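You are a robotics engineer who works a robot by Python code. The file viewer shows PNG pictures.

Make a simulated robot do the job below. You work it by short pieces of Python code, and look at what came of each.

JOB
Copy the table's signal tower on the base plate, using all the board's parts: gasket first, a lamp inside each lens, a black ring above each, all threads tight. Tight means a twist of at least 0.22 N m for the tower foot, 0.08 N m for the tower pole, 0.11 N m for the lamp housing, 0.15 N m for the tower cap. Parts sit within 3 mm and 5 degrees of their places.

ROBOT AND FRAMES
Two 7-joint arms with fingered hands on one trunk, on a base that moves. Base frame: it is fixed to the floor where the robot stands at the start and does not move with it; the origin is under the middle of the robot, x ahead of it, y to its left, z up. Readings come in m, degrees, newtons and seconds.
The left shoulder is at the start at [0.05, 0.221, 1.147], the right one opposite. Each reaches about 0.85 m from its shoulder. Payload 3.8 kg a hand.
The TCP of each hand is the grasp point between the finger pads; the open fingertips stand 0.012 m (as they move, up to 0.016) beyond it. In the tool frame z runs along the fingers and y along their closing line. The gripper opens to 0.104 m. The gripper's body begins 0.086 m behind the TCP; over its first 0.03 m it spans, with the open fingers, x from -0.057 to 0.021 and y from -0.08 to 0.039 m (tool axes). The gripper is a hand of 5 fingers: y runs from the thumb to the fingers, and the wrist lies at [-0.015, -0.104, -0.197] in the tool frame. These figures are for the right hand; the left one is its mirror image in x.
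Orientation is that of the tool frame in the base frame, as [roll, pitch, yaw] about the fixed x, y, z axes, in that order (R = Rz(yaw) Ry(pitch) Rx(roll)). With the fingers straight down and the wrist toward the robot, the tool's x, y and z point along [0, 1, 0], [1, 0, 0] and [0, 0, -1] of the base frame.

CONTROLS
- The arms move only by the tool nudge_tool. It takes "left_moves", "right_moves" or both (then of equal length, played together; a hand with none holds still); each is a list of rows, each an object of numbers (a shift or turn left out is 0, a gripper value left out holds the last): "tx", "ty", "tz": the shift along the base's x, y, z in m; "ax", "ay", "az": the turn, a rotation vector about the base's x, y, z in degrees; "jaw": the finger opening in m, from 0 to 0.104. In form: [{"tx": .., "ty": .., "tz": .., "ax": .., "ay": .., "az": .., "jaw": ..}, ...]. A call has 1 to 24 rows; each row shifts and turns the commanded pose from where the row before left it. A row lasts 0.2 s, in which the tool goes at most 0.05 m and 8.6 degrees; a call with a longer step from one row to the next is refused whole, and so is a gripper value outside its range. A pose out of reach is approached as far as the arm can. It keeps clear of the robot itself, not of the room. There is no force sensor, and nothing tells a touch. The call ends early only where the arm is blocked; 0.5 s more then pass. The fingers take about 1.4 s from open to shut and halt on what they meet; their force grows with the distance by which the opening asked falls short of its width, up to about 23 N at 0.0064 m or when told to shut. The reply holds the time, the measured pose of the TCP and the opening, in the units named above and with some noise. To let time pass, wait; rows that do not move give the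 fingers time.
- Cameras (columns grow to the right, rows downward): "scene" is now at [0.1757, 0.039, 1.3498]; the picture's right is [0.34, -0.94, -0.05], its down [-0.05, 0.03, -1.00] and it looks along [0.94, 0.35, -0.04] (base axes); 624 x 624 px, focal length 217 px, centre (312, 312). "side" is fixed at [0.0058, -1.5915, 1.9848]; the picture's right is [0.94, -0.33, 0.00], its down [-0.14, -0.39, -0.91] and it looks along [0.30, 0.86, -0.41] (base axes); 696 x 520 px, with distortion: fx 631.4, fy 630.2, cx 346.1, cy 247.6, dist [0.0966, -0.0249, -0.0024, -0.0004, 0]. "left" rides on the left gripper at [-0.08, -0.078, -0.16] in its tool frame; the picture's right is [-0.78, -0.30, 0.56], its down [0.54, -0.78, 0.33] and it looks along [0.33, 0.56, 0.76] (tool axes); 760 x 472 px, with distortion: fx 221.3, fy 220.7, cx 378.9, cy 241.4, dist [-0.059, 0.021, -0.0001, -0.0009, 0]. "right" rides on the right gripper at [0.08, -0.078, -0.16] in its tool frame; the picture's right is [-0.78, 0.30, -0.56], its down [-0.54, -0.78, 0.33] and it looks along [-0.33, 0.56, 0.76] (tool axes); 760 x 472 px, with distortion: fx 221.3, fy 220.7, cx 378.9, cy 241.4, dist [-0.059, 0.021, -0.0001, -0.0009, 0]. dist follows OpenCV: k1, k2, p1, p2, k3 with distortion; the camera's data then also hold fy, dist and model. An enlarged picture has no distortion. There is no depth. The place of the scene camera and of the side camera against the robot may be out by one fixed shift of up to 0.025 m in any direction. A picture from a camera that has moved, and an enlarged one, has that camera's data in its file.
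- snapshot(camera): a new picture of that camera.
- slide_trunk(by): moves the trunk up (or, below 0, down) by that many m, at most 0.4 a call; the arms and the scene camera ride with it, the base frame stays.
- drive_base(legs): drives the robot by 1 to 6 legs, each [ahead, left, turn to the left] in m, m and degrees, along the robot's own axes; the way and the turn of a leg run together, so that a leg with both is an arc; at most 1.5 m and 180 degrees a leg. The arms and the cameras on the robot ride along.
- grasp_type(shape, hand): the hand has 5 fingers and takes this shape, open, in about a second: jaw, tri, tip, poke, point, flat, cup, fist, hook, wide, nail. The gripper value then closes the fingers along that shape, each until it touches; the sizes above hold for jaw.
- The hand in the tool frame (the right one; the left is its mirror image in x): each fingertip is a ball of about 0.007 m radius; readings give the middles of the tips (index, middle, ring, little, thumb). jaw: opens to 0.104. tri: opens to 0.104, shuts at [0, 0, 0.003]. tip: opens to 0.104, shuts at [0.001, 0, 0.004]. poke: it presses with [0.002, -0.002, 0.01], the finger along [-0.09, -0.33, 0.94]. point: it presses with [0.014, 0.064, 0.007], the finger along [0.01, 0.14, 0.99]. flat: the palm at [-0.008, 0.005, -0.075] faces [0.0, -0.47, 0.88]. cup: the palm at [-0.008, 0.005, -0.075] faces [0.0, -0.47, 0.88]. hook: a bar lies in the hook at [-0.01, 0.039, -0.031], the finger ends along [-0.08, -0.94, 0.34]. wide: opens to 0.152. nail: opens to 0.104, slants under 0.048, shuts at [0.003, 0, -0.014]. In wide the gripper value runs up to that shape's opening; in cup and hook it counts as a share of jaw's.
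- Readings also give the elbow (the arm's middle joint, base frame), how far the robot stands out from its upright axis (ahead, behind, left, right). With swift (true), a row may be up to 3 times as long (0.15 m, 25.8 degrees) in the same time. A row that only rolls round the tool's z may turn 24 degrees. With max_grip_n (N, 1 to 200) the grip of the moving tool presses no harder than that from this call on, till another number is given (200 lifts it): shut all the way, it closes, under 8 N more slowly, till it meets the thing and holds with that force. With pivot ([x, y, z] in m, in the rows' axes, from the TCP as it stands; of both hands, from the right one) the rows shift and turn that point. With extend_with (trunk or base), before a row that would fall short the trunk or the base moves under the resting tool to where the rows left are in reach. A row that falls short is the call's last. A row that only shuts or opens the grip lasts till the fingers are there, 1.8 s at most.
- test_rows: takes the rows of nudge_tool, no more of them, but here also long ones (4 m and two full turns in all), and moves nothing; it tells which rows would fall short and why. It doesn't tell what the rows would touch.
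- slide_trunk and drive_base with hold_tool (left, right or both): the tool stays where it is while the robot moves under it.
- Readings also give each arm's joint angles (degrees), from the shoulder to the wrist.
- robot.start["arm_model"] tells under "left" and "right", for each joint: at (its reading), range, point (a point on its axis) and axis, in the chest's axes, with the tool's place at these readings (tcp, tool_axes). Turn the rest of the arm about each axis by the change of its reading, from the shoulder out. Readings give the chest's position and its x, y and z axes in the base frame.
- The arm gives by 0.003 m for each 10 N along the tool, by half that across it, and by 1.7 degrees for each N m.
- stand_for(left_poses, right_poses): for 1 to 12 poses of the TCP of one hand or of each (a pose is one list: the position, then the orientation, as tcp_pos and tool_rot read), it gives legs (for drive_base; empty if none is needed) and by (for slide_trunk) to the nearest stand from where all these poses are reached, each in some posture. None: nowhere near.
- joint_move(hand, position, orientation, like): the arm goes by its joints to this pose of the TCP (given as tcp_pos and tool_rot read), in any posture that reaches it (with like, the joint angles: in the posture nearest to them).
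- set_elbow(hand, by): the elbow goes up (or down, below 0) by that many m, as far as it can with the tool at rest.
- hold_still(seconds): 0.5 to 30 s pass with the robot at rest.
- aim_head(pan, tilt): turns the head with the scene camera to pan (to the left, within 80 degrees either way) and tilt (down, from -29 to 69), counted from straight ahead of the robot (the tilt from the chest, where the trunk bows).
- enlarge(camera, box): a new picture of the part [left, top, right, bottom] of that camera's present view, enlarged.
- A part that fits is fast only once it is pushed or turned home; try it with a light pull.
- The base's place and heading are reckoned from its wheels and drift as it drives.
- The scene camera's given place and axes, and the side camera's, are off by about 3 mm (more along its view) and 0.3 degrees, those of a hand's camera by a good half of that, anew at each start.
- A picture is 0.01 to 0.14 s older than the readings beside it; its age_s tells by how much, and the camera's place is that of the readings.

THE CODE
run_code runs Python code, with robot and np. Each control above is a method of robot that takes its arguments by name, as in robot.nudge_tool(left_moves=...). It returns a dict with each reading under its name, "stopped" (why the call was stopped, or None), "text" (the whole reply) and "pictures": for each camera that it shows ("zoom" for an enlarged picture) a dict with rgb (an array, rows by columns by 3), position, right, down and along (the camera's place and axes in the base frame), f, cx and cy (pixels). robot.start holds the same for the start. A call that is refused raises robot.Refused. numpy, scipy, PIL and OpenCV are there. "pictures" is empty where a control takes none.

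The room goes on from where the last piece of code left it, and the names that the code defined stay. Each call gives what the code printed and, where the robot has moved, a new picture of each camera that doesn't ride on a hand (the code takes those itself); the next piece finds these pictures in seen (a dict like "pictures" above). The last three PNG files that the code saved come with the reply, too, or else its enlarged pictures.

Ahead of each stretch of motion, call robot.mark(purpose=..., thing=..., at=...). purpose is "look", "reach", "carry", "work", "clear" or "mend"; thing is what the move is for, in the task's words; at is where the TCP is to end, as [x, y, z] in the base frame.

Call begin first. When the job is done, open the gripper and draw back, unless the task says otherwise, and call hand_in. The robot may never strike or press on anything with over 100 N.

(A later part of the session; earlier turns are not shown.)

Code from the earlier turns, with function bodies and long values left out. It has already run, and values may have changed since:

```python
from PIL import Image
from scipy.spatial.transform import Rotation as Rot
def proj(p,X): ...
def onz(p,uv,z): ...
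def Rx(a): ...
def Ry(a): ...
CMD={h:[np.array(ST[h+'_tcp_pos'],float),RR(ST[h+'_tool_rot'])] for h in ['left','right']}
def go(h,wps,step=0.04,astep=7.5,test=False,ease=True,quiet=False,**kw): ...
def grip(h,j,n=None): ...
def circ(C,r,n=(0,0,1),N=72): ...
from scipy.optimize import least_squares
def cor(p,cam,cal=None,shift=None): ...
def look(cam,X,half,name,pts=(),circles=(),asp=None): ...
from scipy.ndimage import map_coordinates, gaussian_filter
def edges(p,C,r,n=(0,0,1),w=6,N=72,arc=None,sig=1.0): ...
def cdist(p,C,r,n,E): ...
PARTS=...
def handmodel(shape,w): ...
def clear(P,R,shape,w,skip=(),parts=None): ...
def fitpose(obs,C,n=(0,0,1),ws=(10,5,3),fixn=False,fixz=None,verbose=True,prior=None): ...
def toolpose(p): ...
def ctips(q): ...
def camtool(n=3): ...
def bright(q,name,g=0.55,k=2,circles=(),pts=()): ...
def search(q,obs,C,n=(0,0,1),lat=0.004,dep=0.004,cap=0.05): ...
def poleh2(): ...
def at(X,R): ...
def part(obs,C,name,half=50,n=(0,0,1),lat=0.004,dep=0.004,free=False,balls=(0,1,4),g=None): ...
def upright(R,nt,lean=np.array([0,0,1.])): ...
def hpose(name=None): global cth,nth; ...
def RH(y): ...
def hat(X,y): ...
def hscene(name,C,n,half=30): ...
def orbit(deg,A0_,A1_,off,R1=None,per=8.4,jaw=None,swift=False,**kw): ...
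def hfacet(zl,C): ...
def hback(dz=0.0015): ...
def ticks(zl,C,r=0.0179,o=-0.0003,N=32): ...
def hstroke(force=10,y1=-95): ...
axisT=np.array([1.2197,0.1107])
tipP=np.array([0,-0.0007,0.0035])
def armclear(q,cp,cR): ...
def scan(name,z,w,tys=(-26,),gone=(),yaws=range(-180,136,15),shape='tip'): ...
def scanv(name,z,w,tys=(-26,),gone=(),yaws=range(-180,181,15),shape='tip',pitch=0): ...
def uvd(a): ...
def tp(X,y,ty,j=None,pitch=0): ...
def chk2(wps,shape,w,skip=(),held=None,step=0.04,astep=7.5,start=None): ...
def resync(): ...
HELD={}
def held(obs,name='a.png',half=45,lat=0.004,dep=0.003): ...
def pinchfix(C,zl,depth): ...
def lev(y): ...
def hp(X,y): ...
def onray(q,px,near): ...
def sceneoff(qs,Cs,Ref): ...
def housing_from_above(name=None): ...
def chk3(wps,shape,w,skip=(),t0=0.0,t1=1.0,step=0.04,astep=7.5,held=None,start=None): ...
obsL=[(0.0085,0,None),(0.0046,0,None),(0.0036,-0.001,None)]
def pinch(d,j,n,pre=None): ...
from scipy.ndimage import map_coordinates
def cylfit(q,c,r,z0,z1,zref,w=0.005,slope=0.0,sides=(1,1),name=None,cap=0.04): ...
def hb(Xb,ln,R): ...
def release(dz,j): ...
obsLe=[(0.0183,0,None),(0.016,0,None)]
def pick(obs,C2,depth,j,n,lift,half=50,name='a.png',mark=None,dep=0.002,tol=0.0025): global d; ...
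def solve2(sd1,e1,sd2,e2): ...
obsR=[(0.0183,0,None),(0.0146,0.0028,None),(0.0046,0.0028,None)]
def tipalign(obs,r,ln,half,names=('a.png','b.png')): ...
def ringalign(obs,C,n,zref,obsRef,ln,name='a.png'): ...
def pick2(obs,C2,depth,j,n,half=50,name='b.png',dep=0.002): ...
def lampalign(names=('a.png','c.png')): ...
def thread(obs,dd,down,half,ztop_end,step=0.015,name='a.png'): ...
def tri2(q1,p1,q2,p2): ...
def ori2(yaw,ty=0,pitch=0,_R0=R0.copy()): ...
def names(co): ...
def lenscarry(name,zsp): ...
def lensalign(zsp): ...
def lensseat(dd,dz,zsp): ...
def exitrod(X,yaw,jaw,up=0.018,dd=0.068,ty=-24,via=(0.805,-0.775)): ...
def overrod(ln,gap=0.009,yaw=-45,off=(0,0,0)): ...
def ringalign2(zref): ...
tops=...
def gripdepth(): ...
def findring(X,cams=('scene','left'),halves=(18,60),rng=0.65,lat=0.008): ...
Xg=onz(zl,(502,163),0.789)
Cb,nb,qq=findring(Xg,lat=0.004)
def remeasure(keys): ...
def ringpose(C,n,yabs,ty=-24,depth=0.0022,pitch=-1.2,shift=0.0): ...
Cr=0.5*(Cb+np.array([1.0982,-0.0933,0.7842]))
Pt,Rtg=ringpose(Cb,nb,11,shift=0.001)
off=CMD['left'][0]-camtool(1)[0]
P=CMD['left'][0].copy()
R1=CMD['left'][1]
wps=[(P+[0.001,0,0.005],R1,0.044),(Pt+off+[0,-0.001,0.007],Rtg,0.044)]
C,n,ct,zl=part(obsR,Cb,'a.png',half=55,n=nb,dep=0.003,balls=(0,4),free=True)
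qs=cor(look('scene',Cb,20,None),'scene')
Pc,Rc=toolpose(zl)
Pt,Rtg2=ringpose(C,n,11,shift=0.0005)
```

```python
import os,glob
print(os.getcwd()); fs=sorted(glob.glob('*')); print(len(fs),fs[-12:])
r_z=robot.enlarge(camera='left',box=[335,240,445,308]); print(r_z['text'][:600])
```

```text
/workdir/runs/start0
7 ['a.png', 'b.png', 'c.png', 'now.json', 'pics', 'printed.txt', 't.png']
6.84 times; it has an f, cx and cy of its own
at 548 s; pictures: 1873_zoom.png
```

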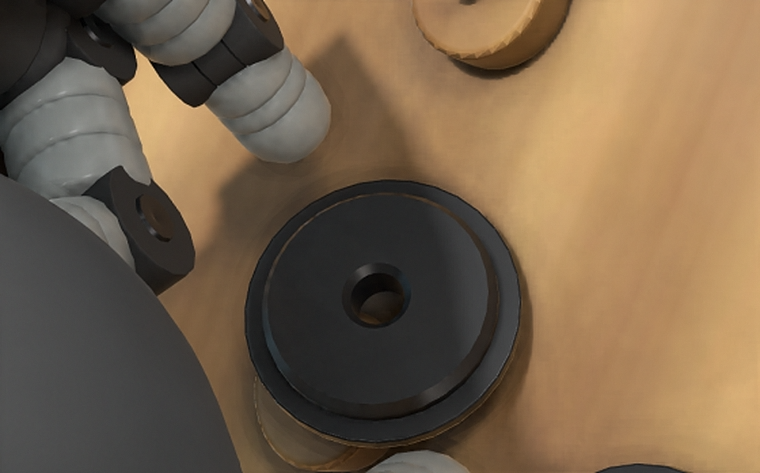

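```python
fs=sorted(glob.glob('pics/*')); print(len(fs),fs[-6:])
im=Image.open(fs[-1]); print(im.size,{k:str(v)[:600] for k,v in im.info.items()})
```

```text
2794 ['pics/997_zoom.json', 'pics/997_zoom.png', 'pics/998_left.json', 'pics/998_left.png', 'pics/999_zoom.json', 'pics/999_zoom.png']
(760, 473) {}
at 548 s; pictures: none, as the robot has not moved
```

```python
import json,re
js=sorted(glob.glob('pics/*_zoom.json'),key=lambda s:int(re.findall(r'(\d+)_',s)[-1]))
print(open(js[-1]).read()[:700])
def loadpic(i,cam='left'):
    p=json.load(open('pics/%d_zoom.json'%i)); p['rgb']=np.array(Image.open('pics/%d_zoom.png'%i).convert('RGB')); return cor(p,cam)
for j in js[-125:]:
    i=int(re.findall(r'(\d+)_',j)[-1]); p=json.load(open(j)); sz=Image.open(j.replace('.json','.png')).size
    if sz[0]==760:
        P_,R_=toolpose(cor(p,'left')); print(i,P_,round(p['f']))
```

```text
{"position": [1.0437, -0.2021, 0.9469], "right": [-0.1919, -0.7555, -0.6264], "down": [-0.8761, 0.4195, -0.2377], "along": [0.4424, 0.5031, -0.7424], "f": 1514.6, "cx": 302.1, "cy": 10.1, "age_s": 0.09}
1409 [ 1.2064 -0.1373  0.7699] 1846
1420 [ 1.2077 -0.1382  0.803 ] 1489
1427 [ 1.2057 -0.1366  0.7906] 1842
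1434 [ 1.2063 -0.1379  0.7904] 1842
1439 [ 1.2042 -0.1385  0.8088] 1842
1442 [ 1.2042 -0.1385  0.8088] 1034
1449 [1.2138 0.0912 1.2137] 1842
1453 [1.2138 0.0912 1.2137] 2375
1459 [1.219  0.1113 1.2035] 1846
1467 [1.2194 0.1117 1.1799] 1846
1469 [1.2194 0.1117 1.1799] 2375
1476 [1.2198 0.1101 1.0789] 1846
1478 [1.2198 0.1101 1.0789] 2375
1485 [1.2194 0.1116 0.994 ] 1846
1493 [1.2189 0.1107 0.9868] 2087
1502 [ 1.1715 -0.0806  0.8405] 1838
1506 [ 1.1715 -0.0806  0.8405] 2058
1510 [ 1.174  -0.0793  0.8108] 2068
1514 [ 1.1724 -0.0786  0.8094] 2068
1519 [ 1.1729 -0.0794  0.8378] 2090
1530 [1.2213 0.1119 1.242 ] 1854
1536 [1.2213 0.1119 1.242 ] 1360
1541 [1.2227 0.1113 1.2071] 1846
1549 [1.2217 0.1113 1.0172] 1842
1559 [1.2225 0.1119 1.0145] 2063
1564 [ 1.1622 -0.0004  0.8446] 1487
1569 [1.1626 0.0004 0.814 ] 1515
1572 [ 1.1606 -0.0013  0.8138] 1494
1577 [ 1.1617 -0.0019  0.8364] 1494
1586 [1.2207 0.1093 1.2438] 1494
1591 [1.2194 0.1109 1.0251] 1515
1599 [1.22   0.1112 1.0151] 1515
1605 [1.2201 0.1089 1.0137] 1515
1615 [ 1.1401 -0.115   0.808 ] 1655
1620 [ 1.139  -0.1182  0.785 ] 1636
1626 [ 1.1398 -0.1134  0.7843] 1661
1631 [ 1.1406 -0.1153  0.8051] 1661
1640 [1.2202 0.1113 1.2087] 1661
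1642 [1.2202 0.1113 1.2087] 1375
1648 [1.2202 0.1113 1.2087] 1094
1650 [1.2202 0.1113 1.2087] 1094
1652 [1.2202 0.1113 1.2087] 1094
1657 [1.2167 0.1148 1.1851] 1661
1665 [1.2183 0.1132 1.0312] 1661
1673 [1.218  0.1143 1.028 ] 1494
1680 [ 1.1282 -0.0405  0.8345] 2058
1687 [ 1.1272 -0.0369  0.8098] 2068
1690 [ 1.1297 -0.0402  0.8087] 2063
1696 [1.2216 0.1097 1.2411] 1846
1698 [1.2216 0.1097 1.2411] 1360
1706 [1.2213 0.1131 1.2079] 1846
1711 [1.2192 0.1117 1.0648] 1846
1723 [1.0762 0.0835 0.8441] 1507
1732 [1.0737 0.0782 0.8374] 1489
1736 [1.0736 0.0809 0.8128] 1515
1739 [1.0736 0.0807 0.8131] 1513
1746 [1.2226 0.1086 1.2447] 1513
1751 [1.2226 0.1087 1.0754] 1515
1759 [1.2209 0.1108 1.0658] 1494
1765 [1.2208 0.1109 1.0654] 1515
1774 [ 1.0968 -0.0768  0.8082] 1655
1782 [ 1.0959 -0.0764  0.7874] 1661
1785 [ 1.0939 -0.0762  0.7858] 1661
1794 [1.2225 0.11   1.2097] 1664
1796 [1.2225 0.11   1.2097] 1018
1816 [1.2225 0.11   1.2097] 1118
1820 [1.2225 0.11   1.2097] 2375
1826 [ 1.0904 -0.0736  0.8119] 1655
1831 [ 1.0918 -0.0766  0.7855] 1492
1840 [ 1.0993 -0.0741  0.7831] 1487
1843 [ 1.0993 -0.0741  0.7831] 1510
1847 [ 1.0913 -0.0758  0.7845] 1513
1850 [ 1.091  -0.076   0.7843] 1661
1855 [ 1.091  -0.076   0.7843] 1371
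1869 [ 1.0981 -0.0949  0.7921] 1489
1873 [ 1.0981 -0.0949  0.7921] 1515
at 548 s; pictures: none, as the robot has not moved
```

```python
def ringfine(q,C,n,freen=False,verbose=False,cmax=0.25):
    im=gaussian_filter(q['rgb'].astype(float),(0.7,0.7,0)).sum(2); C=np.array(C,float); n=np.array(n,float)
    for it in range(3):
        X=circ(C,0.0183,n,240); p=proj(q,X); t=np.roll(p,-1,0)-np.roll(p,1,0); nr=np.stack([t[:,1],-t[:,0]],1); nr/=np.linalg.norm(nr,axis=1)[:,None]
        nr*=np.sign(((p-p.mean(0))*nr).sum(1))[:,None]
        v=np.array(q['position'])-C; v-=n*(v@n); v/=np.linalg.norm(v); cs=((X-C)@v)/0.0183
        s=np.arange(-6,6.01,0.25); E=[]
        for i in np.where(cs<cmax-0.25)[0]:
            pts=p[i]+s[:,None]*nr[i]; pr=map_coordinates(im,[pts[:,1]-0.5,pts[:,0]-0.5],order=1)
            lo=pr[(s>-4)&(s<0.5)].min(); hi=np.median(pr[s>3.5])
            if hi-lo<90 or np.ptp(pr[s>3.5])>40: continue
            j0=np.argmin(np.where((s>-4)&(s<0.5),pr,1e9)); m=0.5*(lo+hi); j=j0+np.argmax(pr[j0:]>m)
            if j<=j0: continue
            f=(m-pr[j-1])/(pr[j]-pr[j-1]); E.append(pts[j-1]*(1-f)+pts[j]*f)
        E=np.array(E); Eh=edges(q,C+0.0028*n,0.0046,n,2.5)
        def fr(x):
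            Cx=x[:3]; a=cdist(q,Cx,0.0183,n,E); 
            return np.concatenate([a,0.5*cdist(q,Cx+0.0028*n,x[3],n,Eh)])
        r_=least_squares(fr,np.r_[C,0.0046],x_scale=1e-3,loss='cauchy',f_scale=0.5); C=r_.x[:3]
    return C,len(E),float(np.std(r_.fun[:len(E)])),r_.x[3]
def rel(q,C,n):
    P_,R_=toolpose(q); v=C-(P_+R_@tipP); lat=np.cross(R_[:,1],n); return np.array([v@n,v@lat,v@R_[:,1]])*1000
for i,nm in [(1620,'1 before'),(1626,'1 closed'),(1631,'1 lifted'),(1640,'1 top'),(1657,'1 rod'),(1665,'1 down'),(1782,'2 before'),(1785,'2 closed'),(1843,'3 nudged'),(1847,'3 before'),(1869,'now')]:
    q=loadpic(i); P_,R_=toolpose(q); n_=np.array([0,0,1.]) if i!=1869 else nb
    C_,s_=search(q,obsR,P_+R_@np.array([-0.001,-0.001 if i!=1843 else -0.007,0.002 if i!=1869 else 0.010]),n=n_,lat=0.004,dep=0.002)
    C_,n2=fitpose([(q,r,o,a) for r,o,a in obsR],C_,n_,ws=(3,2),verbose=False)
    if i in(1620,1782,1843,1847): n2=np.array([0,0,1.])
    C3,N_,sd_,rh=ringfine(q,C_,n2)
    print(i,nm,'old',rel(q,C_,n2).round(2),'new',rel(q,C3,n2).round(2),N_,round(sd_,2),round(rh*1000,2),'nt.y',np.degrees((R_.T@n2)[1]).round(1))
```

```text
1620 1 before old [ 1.85 -1.87 -0.38] new [ 2.96 -1.82 -0.88] 97 0.23 4.56 nt.y 0.2
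1626 1 closed old [2.48 1.59 0.87] new [3.76 1.58 0.28] 102 0.68 4.56 nt.y 0.8
1631 1 lifted old [2.32 1.45 1.11] new [3.5  1.42 0.55] 95 0.71 4.56 nt.y 1.2
1640 1 top old [2.88 1.88 0.28] new [ 3.68  1.9  -0.13] 117 0.62 4.56 nt.y 1.1
1657 1 rod old [2.86 1.75 0.52] new [3.62 1.75 0.15] 117 0.58 4.57 nt.y 0.8
1665 1 down old [2.96 1.56 0.55] new [3.66 1.59 0.21] 98 0.23 4.57 nt.y 1.0
1782 2 before old [ 0.31 -0.72 -0.  ] new [ 1.58 -0.63 -0.6 ] 98 0.25 4.56 nt.y -0.0
1785 2 closed old [ 1.47 -1.23 -0.57] new [ 2.84 -1.16 -1.17] 96 0.49 4.56 nt.y 0.0
1843 3 nudged old [ 3.85 -0.07 -6.65] new [ 5.05  0.01 -7.18] 107 0.23 4.56 nt.y -0.2
1847 3 before old [ 2.99  0.39 -0.88] new [ 4.15  0.45 -1.44] 101 0.29 4.55 nt.y -0.2
1869 now old [-5.92  3.26  0.5 ] new [-4.7   3.31 -0.13] 101 0.31 4.54 nt.y 2.6
at 548 s; pictures: none, as the robot has not moved
```

```python
def ringrel(C,n,name='a.png',half=50):
    C,n,ct,zl=part(obsR,C,name,half=half,n=n,dep=0.003,balls=(0,4),free=True)
    C3,N_,sd_,rh=ringfine(zl,C,n); P_,R_=toolpose(zl)
    a=rel(zl,C,n); b=rel(zl,C3,n)+[-1.2,0,0.55]
    print('depth, side, along: fit',a.round(2),'outline',b.round(2),N_,round(sd_,2),'nt.y',np.degrees((R_.T@n)[1]).round(1),'ty',np.degrees(np.arcsin((R_.T@n)[0])).round(1))
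    return C,n,zl,a,b
def ringshift(zl,n,r_,depth=2.25,side=0.5,along=0.0):
    R_=toolpose(zl)[1]; return ((r_[0]-depth)*n+(r_[1]-side)*np.cross(R_[:,1],n)+(r_[2]-along)*R_[:,1])/1000
dR=Rot.from_rotvec(np.radians(0.7*np.array([-0.572,1.349,0.256]))).as_matrix()
e=ringshift(zl,n,rel(zl,C,n)); print(e)
P=CMD['left'][0].copy(); R1=CMD['left'][1]; R2=dR@R1
go('left',[(P+e+R1@tipP-R2@tipP,R2)],step=0.005)
C,n,zl,ra,rb=ringrel(C,n)
qs=cor(look('scene',C,20,None),'scene'); bright(qs,'b.png',k=1,g=0.7)
```

```text
[-0.0005  0.0016 -0.0085]
left t 548.9 P [ 1.098  -0.0905  0.7842] dP(mm) [-0.9  2.4 -0.4] dR [-0.05  0.05 -0.51] gap 0.0427 q [-37.2, 33.8, 7.7, 137.0, 15.3, -60.8, 15.9] el [0.6788, -0.1034, 1.0017]
pose [ 1.0982 -0.0933  0.7835] tilt(deg) x,y [  9.6 -27.2] inl 187 / 208
part [ 1.0982 -0.0933  0.7835] score 0.95 in tool [-0.0016  0.0003  0.0014] tips-part(mm) [[27.4, 7.0, -4.3], [-30.1, -3.2, 0.3]]
depth, side, along: fit [2.61 0.64 0.95] outline [2.41 0.68 1.  ] 74 0.36 nt.y 1.8 ty -23.8
at 549 s; pictures: scene, side, a.png, b.png
```

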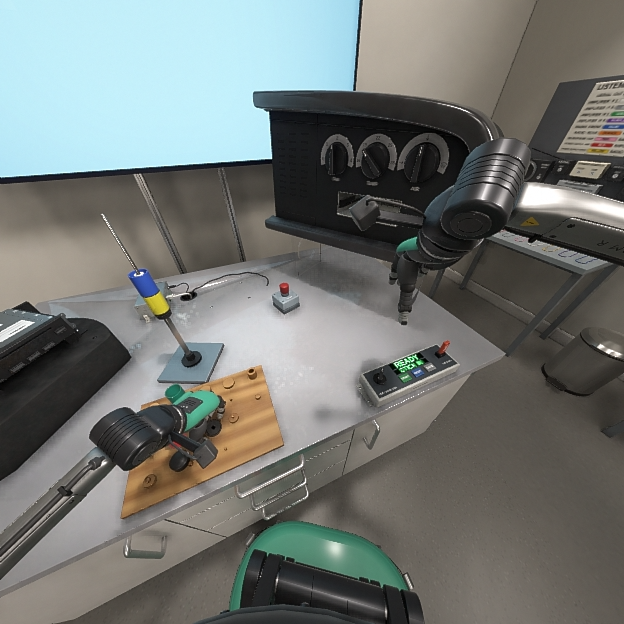

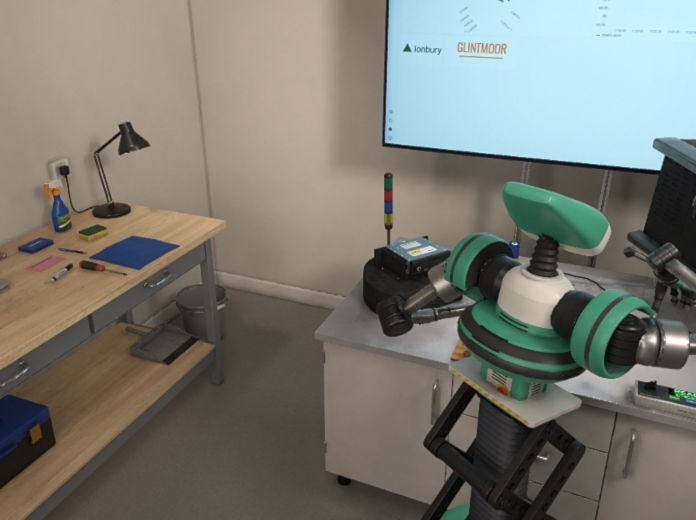

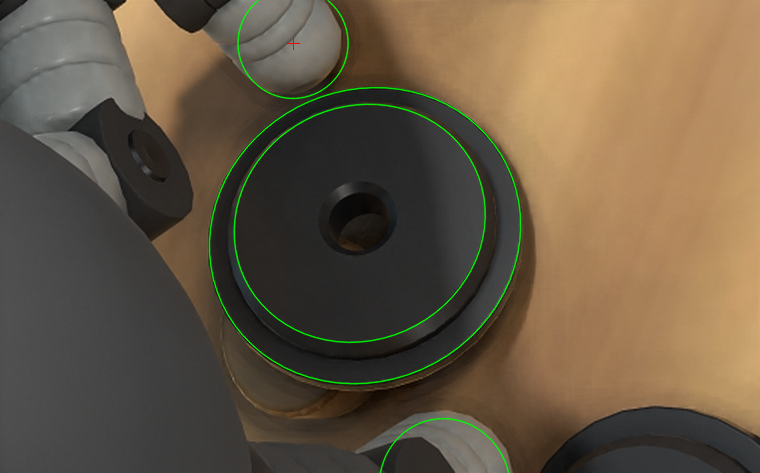

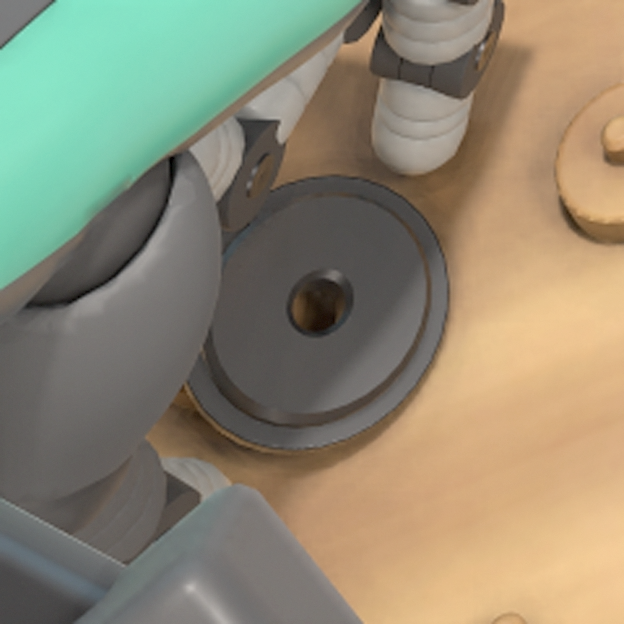

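```python
e=ringshift(zl,n,0.5*(ra+rb),depth=2.15,side=0.6,along=0.2); print(e)
go('left',[(CMD['left'][0]+e,CMD['left'][1])],step=0.005,quiet=True)
C,n,zl,ra,rb=ringrel(C,n)
dep=0.5*(ra[0]+rb[0])
if 1.8<dep<2.5:
    grip('left',0.028,5)
    C,n,zl,ra,rb=ringrel(C,n,'b.png')
    HELD['ct']=toolpose(zl)[1].T@(C-toolpose(zl)[0]); HELD['nt']=toolpose(zl)[1].T@n
```

```text
[ 0.0008 -0.0001  0.0002]
pose [ 1.0997 -0.0933  0.7818] tilt(deg) x,y [  9.6 -27.2] inl 191 / 208
part [ 1.0997 -0.0933  0.7818] score 0.95 in tool [-0.0018 -0.0006  0.0013] tips-part(mm) [[28.2, 7.3, -4.5], [-29.3, -2.9, 0.2]]
depth, side, along: fit [2.73 0.72 0.12] outline [2.46 0.76 0.2 ] 74 0.4 nt.y 1.8 ty -23.9
at 549 s; pictures: scene, side, a.png
```

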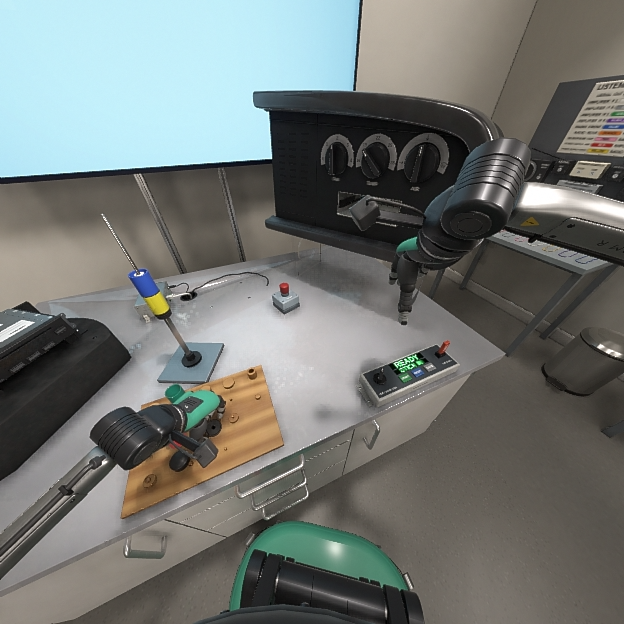

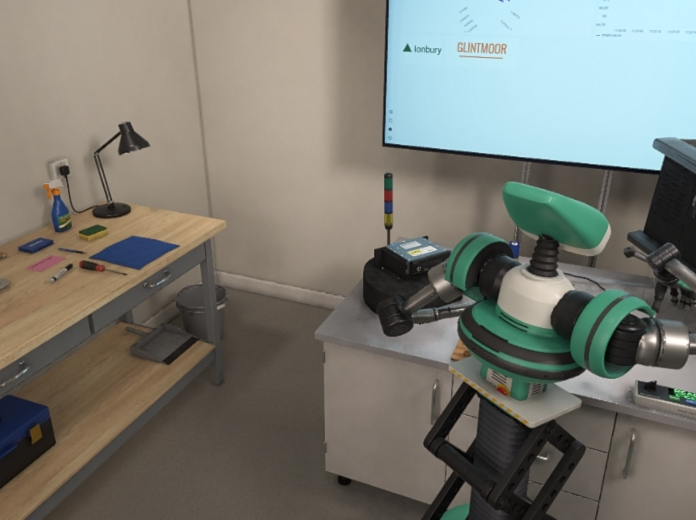

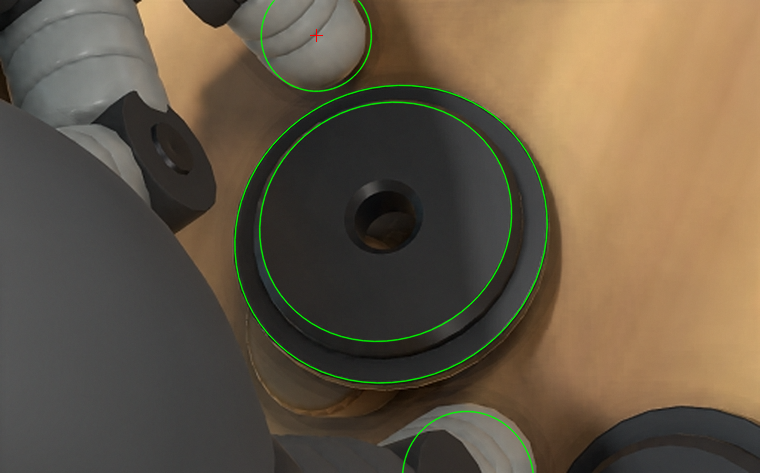

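```python
go('left',[(CMD['left'][0]+0.0006*n,CMD['left'][1])],step=0.005,quiet=True)
C,n,zl,ra,rb=ringrel(C,n)
dep=0.5*(ra[0]+rb[0])
if 1.75<dep<2.5:
    grip('left',0.028,5)
    C,n,zl,ra,rb=ringrel(C,n,'b.png')
    HELD['ct']=toolpose(zl)[1].T@(C-toolpose(zl)[0]); HELD['nt']=toolpose(zl)[1].T@n
```

```text
pose [ 1.0984 -0.0942  0.7813] tilt(deg) x,y [  9.6 -27.5] inl 183 / 206
part [ 1.0984 -0.0942  0.7813] score 0.95 in tool [-0.001  -0.0012  0.0011] tips-part(mm) [[28.9, 6.7, -4.8], [-28.6, -3.6, -0.1]]
depth, side, along: fit [ 2.57 -0.11 -0.47] outline [ 2.37 -0.04 -0.44] 87 0.45 nt.y 1.8 ty -24.1
left t 551.3 P [ 1.0994 -0.0921  0.7833] dP(mm) [-0.4  1.2 -2.1] dR [-0.05  0.05 -0.41] gap 0.0327 q [-36.7, 33.8, 7.3, 136.8, 15.1, -61.0, 16.0] el [0.684, -0.1021, 0.9986]
tips [[0.0002, 0.0224, 0.0042], [0.0091, -0.0031, -0.0505], [0.0253, -0.0065, -0.059], [0.0359, -0.0085, -0.0657], [-0.0006, -0.0234, 0.0028]]
pose [ 1.0986 -0.0946  0.7811] tilt(deg) x,y [  8.6 -26.5] inl 182 / 204
part [ 1.0986 -0.0946  0.7811] score 0.93 in tool [-0.0013 -0.0009  0.0011] tips-part(mm) [[22.4, 5.8, -4.3], [-22.3, -3.1, -0.3]]
depth, side, along: fit [ 2.7   0.29 -0.22] outline [ 2.43  0.39 -0.11] 90 0.67 nt.y 0.9 ty -22.8
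at 551 s; pictures: scene, side, a.png, b.png
```

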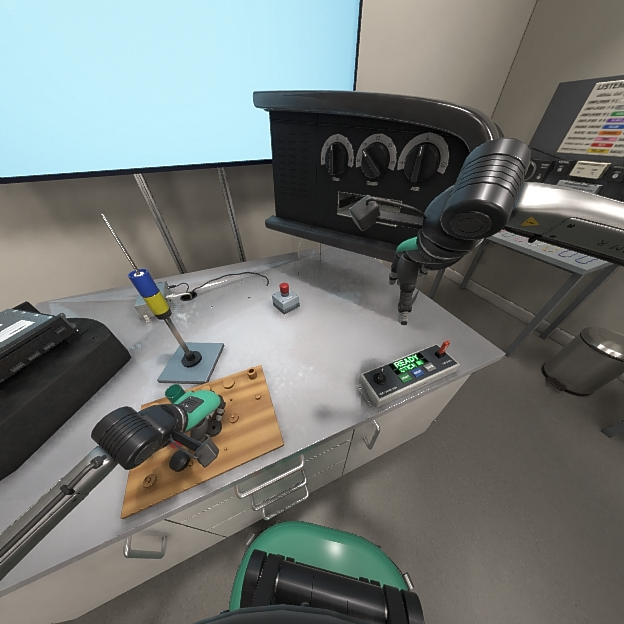

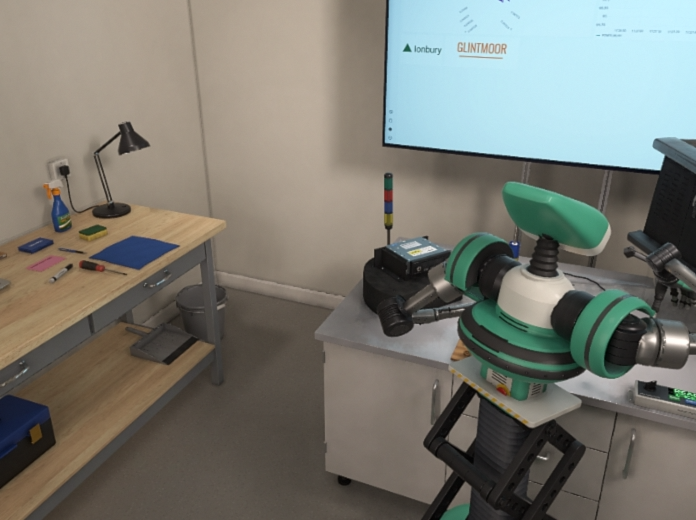

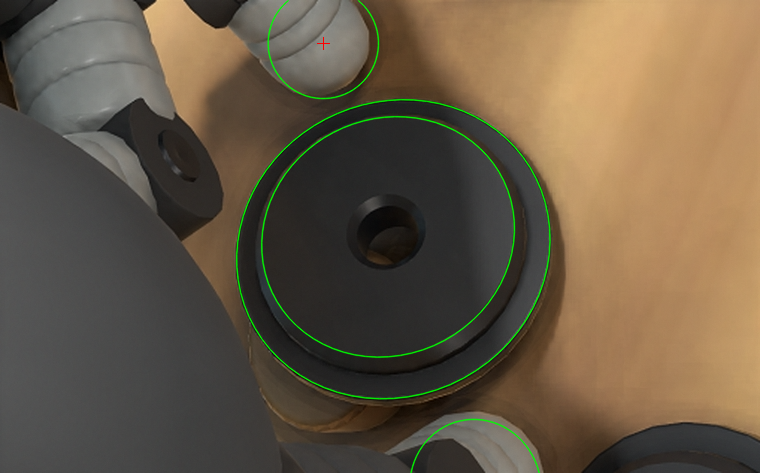

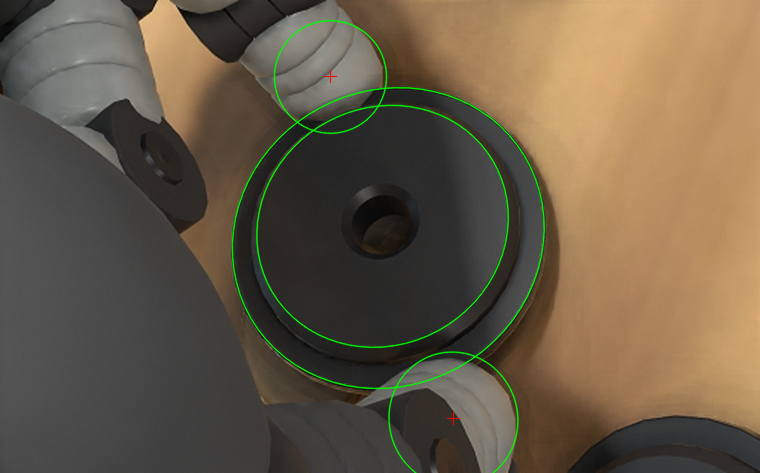

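```python
robot.mark(purpose='carry',thing='black ring',at=[1.22,0.112,1.08])
go('left',[(CMD['left'][0]+[0.0008,-0.003,0.018],CMD['left'][1])],step=0.006)
P_,R_=camtool(1)
C,n,zl,ra,rb=ringrel(P_+R_@HELD['ct'],R_@HELD['nt'],'a.png')
HELD['ct']=toolpose(zl)[1].T@(C-toolpose(zl)[0]); HELD['nt']=toolpose(zl)[1].T@n
resync()
wps=overrod(0.005,gap=0.011); Pn=CMD['left'][0]+CMD['left'][1]@HELD['ct']
wps[0]=hp(Pn+[0.005,0,0.075],-38)
c=chk3(wps,'tip',0.0366,held=(HELD['ct'],HELD['nt'],0.0183,0.005),t0=0.0); print(c); go('left',wps,test=True)
```

```text
left t 552.8 P [ 1.1012 -0.0944  0.8026] dP(mm) [ 0.6  1.9 -0.8] dR [-0.05  0.05 -0.41] gap 0.0312 q [-36.7, 34.3, 8.7, 139.8, 16.2, -64.0, 16.3] el [0.6804, -0.1009, 1.0028]
pose [ 1.0994 -0.0966  0.801 ] tilt(deg) x,y [  8.5 -25.4] inl 176 / 204
part [ 1.0994 -0.0966  0.801 ] score 0.93 in tool [-0.0014 -0.0011  0.001 ] tips-part(mm) [[22.6, 6.0, -4.3], [-22.2, -2.9, -0.4]]
depth, side, along: fit [ 2.82  0.41 -0.42] outline [ 2.26  0.46 -0.18] 119 0.62 nt.y 1.0 ty -21.7
[(11.2, 'held-riser3', -1, 0.0), (13.1, 'held-trod', -1, 0.89), (13.9, 'riser4', 0, 0.0), (14.4, 'ringF', 7, 0.0), (15.6, 'riser3', 7, 0.0), (16.6, 'held-riser4', -1, 0.0)]
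16 every row is in reach
at 553 s; pictures: scene, side, a.png
```

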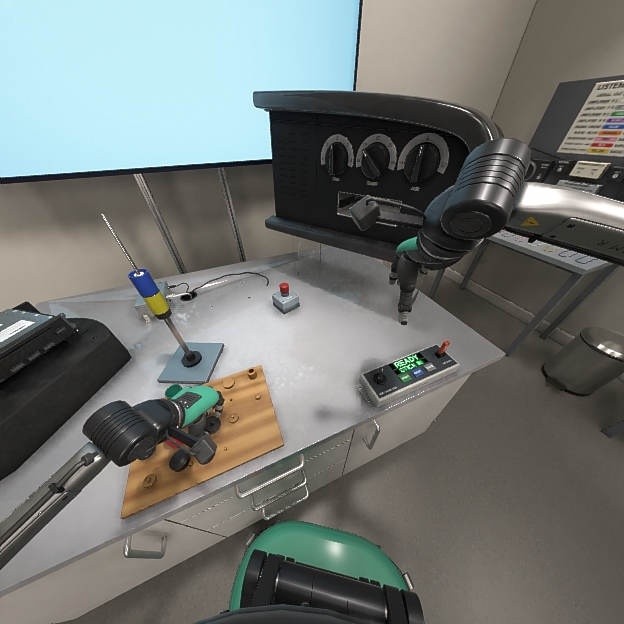

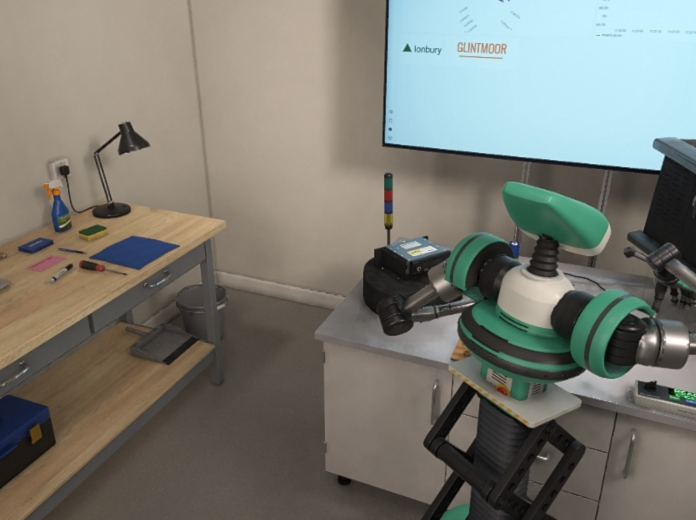

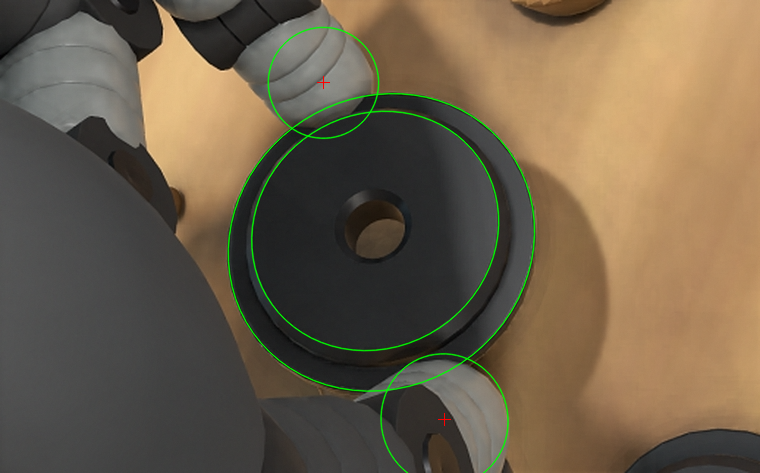

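```python
go('left',wps)
dd=ringalign2(1.074)
print(gripdepth())
```

```text
left t 556.5 P [1.2211 0.1114 1.2101] dP(mm) [ 0.1  0.1 -0.1] dR [ 0.07  0.08 -0.51] gap 0.0302 q [-18.8, 102.4, 42.8, 76.0, 126.0, -78.5, -9.3] el [0.8346, 0.0586, 1.2648]
pose [1.2208 0.1077 1.2093] tilt(deg) x,y [ 1.3 -0.9] inl 181 / 201
part [1.2208 0.1077 1.2093] score 0.91 in tool [-0.0017 -0.0003  0.0018] tips-part(mm) [[23.0, 1.3, -3.5], [-23.9, -0.4, -1.3]]
axis in tool 22.6 2.2
left alone [-1.7239  2.1692  0.    ] 0.93 0.81 both [0.7026 2.7336 0.    ] 0.52 0.88 gap 10.274871721501988
(2.24, 0.86)
at 557 s; pictures: scene, side, a.png, c.png, b.png
```

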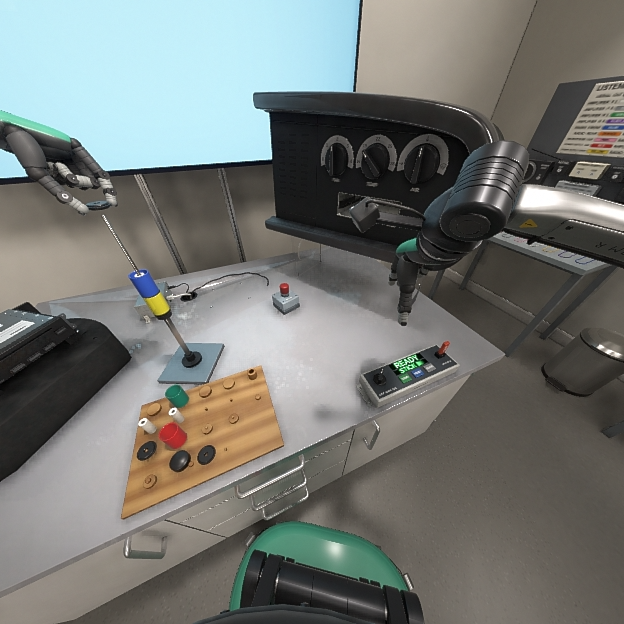

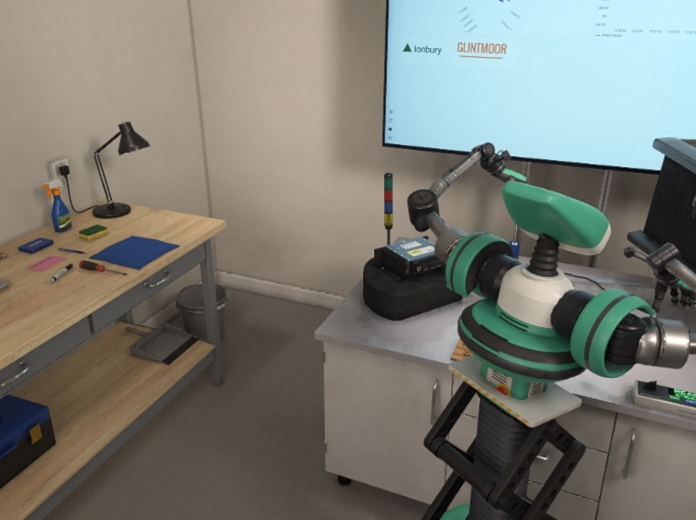

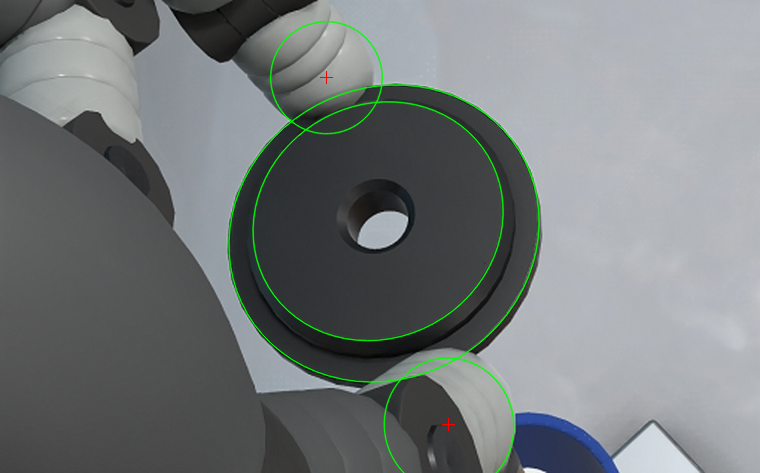

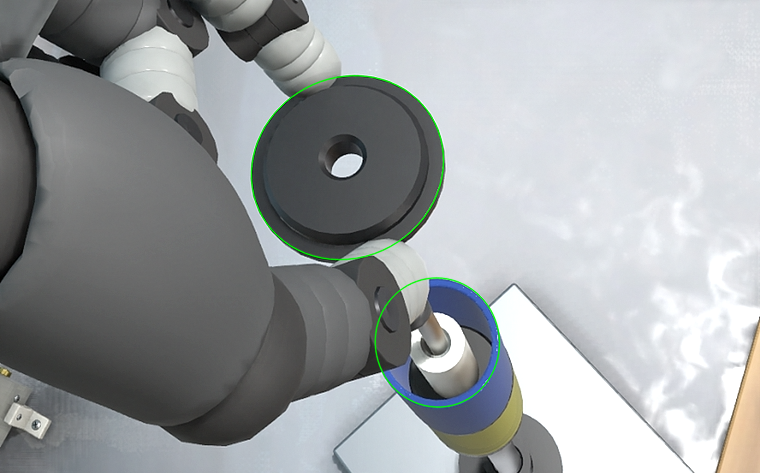

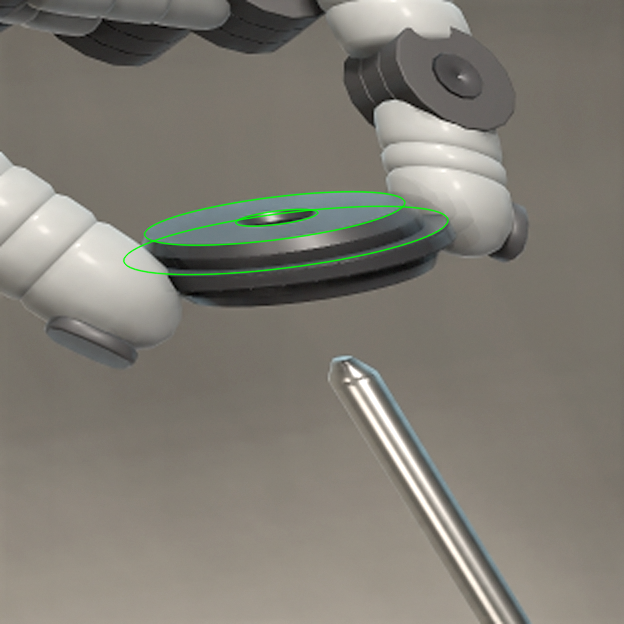

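```python
dd=np.array([-0.0017,0.0022,0])
C,n,zl=thread(obsR,dd,0.026,50,1.074+0.002+0.0035)
qs=cor(look('scene',np.r_[axisT,1.073],22,None),'scene'); bright(qs,'b.png',k=1,g=0.8)
```

```text
left t 558.0 P [1.2184 0.1133 1.184 ] dP(mm) [-0.9 -0.2 -0.2] dR [ 0.07 -0.01 -0.57] gap 0.0302 q [-18.8, 99.1, 41.6, 78.9, 124.0, -76.6, -9.6] el [0.8252, 0.0597, 1.2524]
pose [1.2199 0.1091 1.1837] tilt(deg) x,y [ 1.3 -1.4] inl 178 / 208
part [1.2199 0.1091 1.1837] score 0.93 in tool [-0.0017 -0.0003  0.0018] tips-part(mm) [[22.9, 1.3, -3.4], [-24.0, -0.5, -1.4]]
axis in tool 23.1 2.3
slip mm 0.1 turn 0.5
left t 560.1 P [1.2192 0.1126 1.0787] dP(mm) [-0.1 -0.9 -1.4] dR [ 0.07  0.08 -0.51] gap 0.0308 q [-22.3, 90.6, 35.5, 85.9, 119.7, -66.8, -13.6] el [0.8082, 0.0607, 1.2112]
pose [1.2187 0.1097 1.0789] tilt(deg) x,y [ 1.6 -1.9] inl 166 / 188
part [1.2187 0.1097 1.0789] score 0.87 in tool [-0.0015 -0.0003  0.0015] tips-part(mm) [[23.0, 1.0, -3.6], [-24.0, -0.6, -1.5]]
axis in tool 23.7 2.5
at 560 s; pictures: scene, side, a.png, b.png
```

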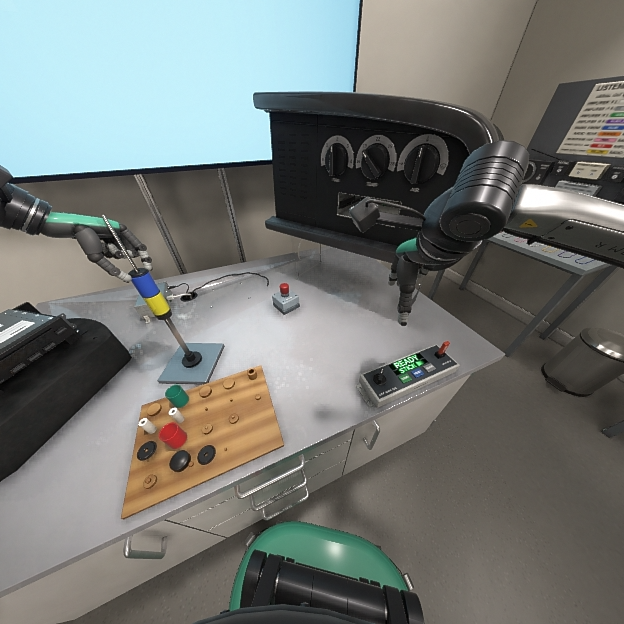

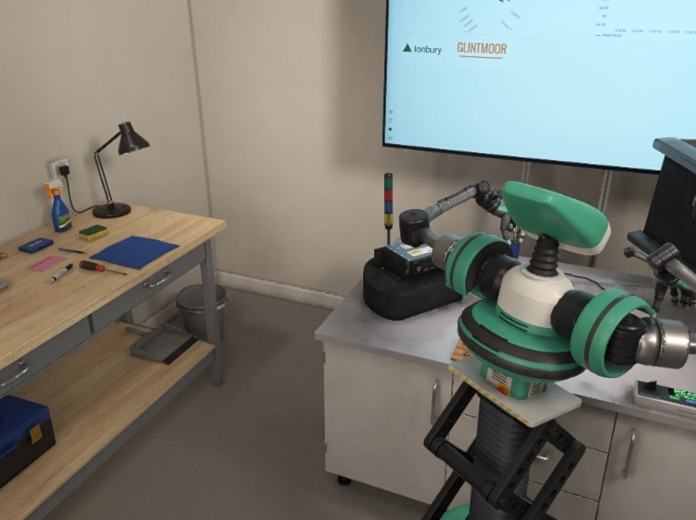

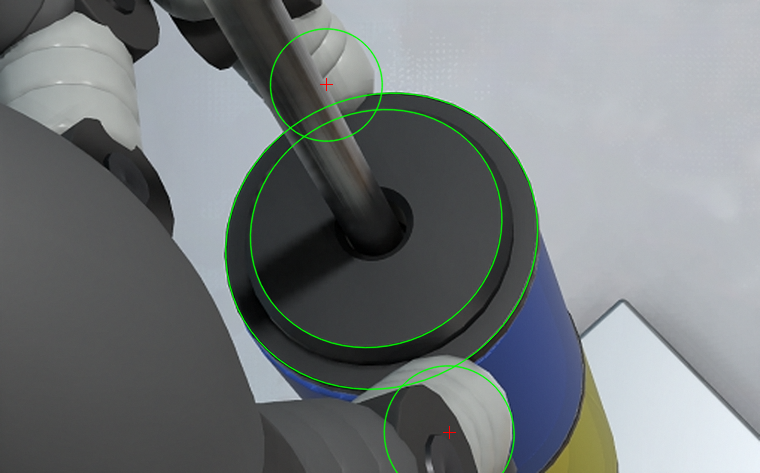

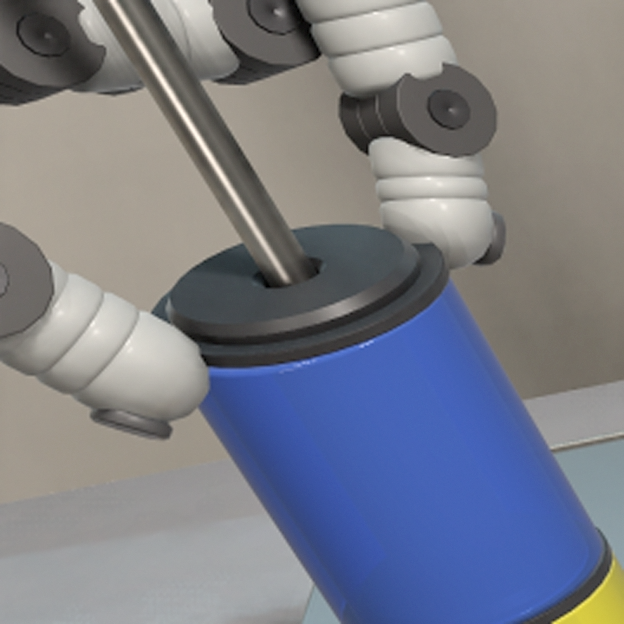

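```python
robot.mark(purpose='clear',thing='black ring',at=(CMD['left'][0]+0.065*uvd(75)+[0,0,0.012]).round(4).tolist())
grip('left',0.05)
PARTS['stack']=(axisT.copy(),0.0183,0.974,1.079); ZTOP=1.079
C,n,ct,zl=part(obsR,np.r_[axisT,1.076],'a.png',half=55,dep=0.003,balls=(0,4),free=True)
qs=cor(look('scene',np.r_[axisT,1.06],26,None),'scene'); bright(qs,'b.png',k=1,g=0.8)
remeasure(['green','ring1','ringF','red','L1','L2'])
for nm in ['L1','L2']: scan(nm,0.806,0.030,tys=(-24,),yaws=range(-120,31,10))
bright(qs,'b.png',k=1,g=0.8)
```

```text
left t 561.9 P [1.2193 0.1126 1.0789] dP(mm) [-0.  -0.9 -1.2] dR [ 0.07 -0.01 -0.57] gap 0.0499 q [-22.3, 90.6, 35.5, 86.0, 119.7, -66.8, -13.6] el [0.8082, 0.0607, 1.2112]
tips [[-0.0001, 0.0312, 0.0043], [0.0088, -0.0037, -0.0481], [0.0251, -0.0055, -0.0575], [0.0352, -0.008, -0.0633], [0.0002, -0.0338, 0.0026]]
pose [1.2187 0.1101 1.0784] tilt(deg) x,y [ 0.4 -0.1] inl 176 / 195
part [1.2187 0.1101 1.0784] score 0.89 in tool [-0.0009 -0.0004  0.0021] tips-part(mm) [[31.6, 1.1, -1.8], [-33.4, -0.3, -1.4]]
green [ 0.1 -0.1  0. ] 0.96
ring1 [-0.1  0.2  0. ] 0.91
ringF [0.4 0.  0. ] 0.94
red [0.  0.1 0. ] 0.93
L1 [-0.2  0.1  0. ] 0.88
L2 [0.1 0.  0. ] 0.89
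L1 [(-24, -100, 3.2, 'green', 0.12), (-24, -90, 10.5, 'green', 0.14), (-24, -80, 14.0, 'L2', 0.16), (-24, -70, 17.3, 'green', 0.18), (-24, -60, 16.8, 'green', 0.2), (-24, -50, 18.1, 'green', 0.22), (-24, -40, 18.1, 'ring1', 0.23), (-24, -30, 16.0, 'ring1', 0.24), (-24, -20, 14.5, 'ring1', 0.25), (-24, -10, 13.6, 'ring1', 0.26), (-24, 0, 13.3, 'ring1', 0.26), (-24, 10, 13.5, 'ring1', 0.27), (-24, 20, 14.3, 'ring1', 0.27), (-24, 30, 15.8, 'ring1', 0.26)]
L2 []
at 562 s; pictures: scene, side, a.png, b.png
```

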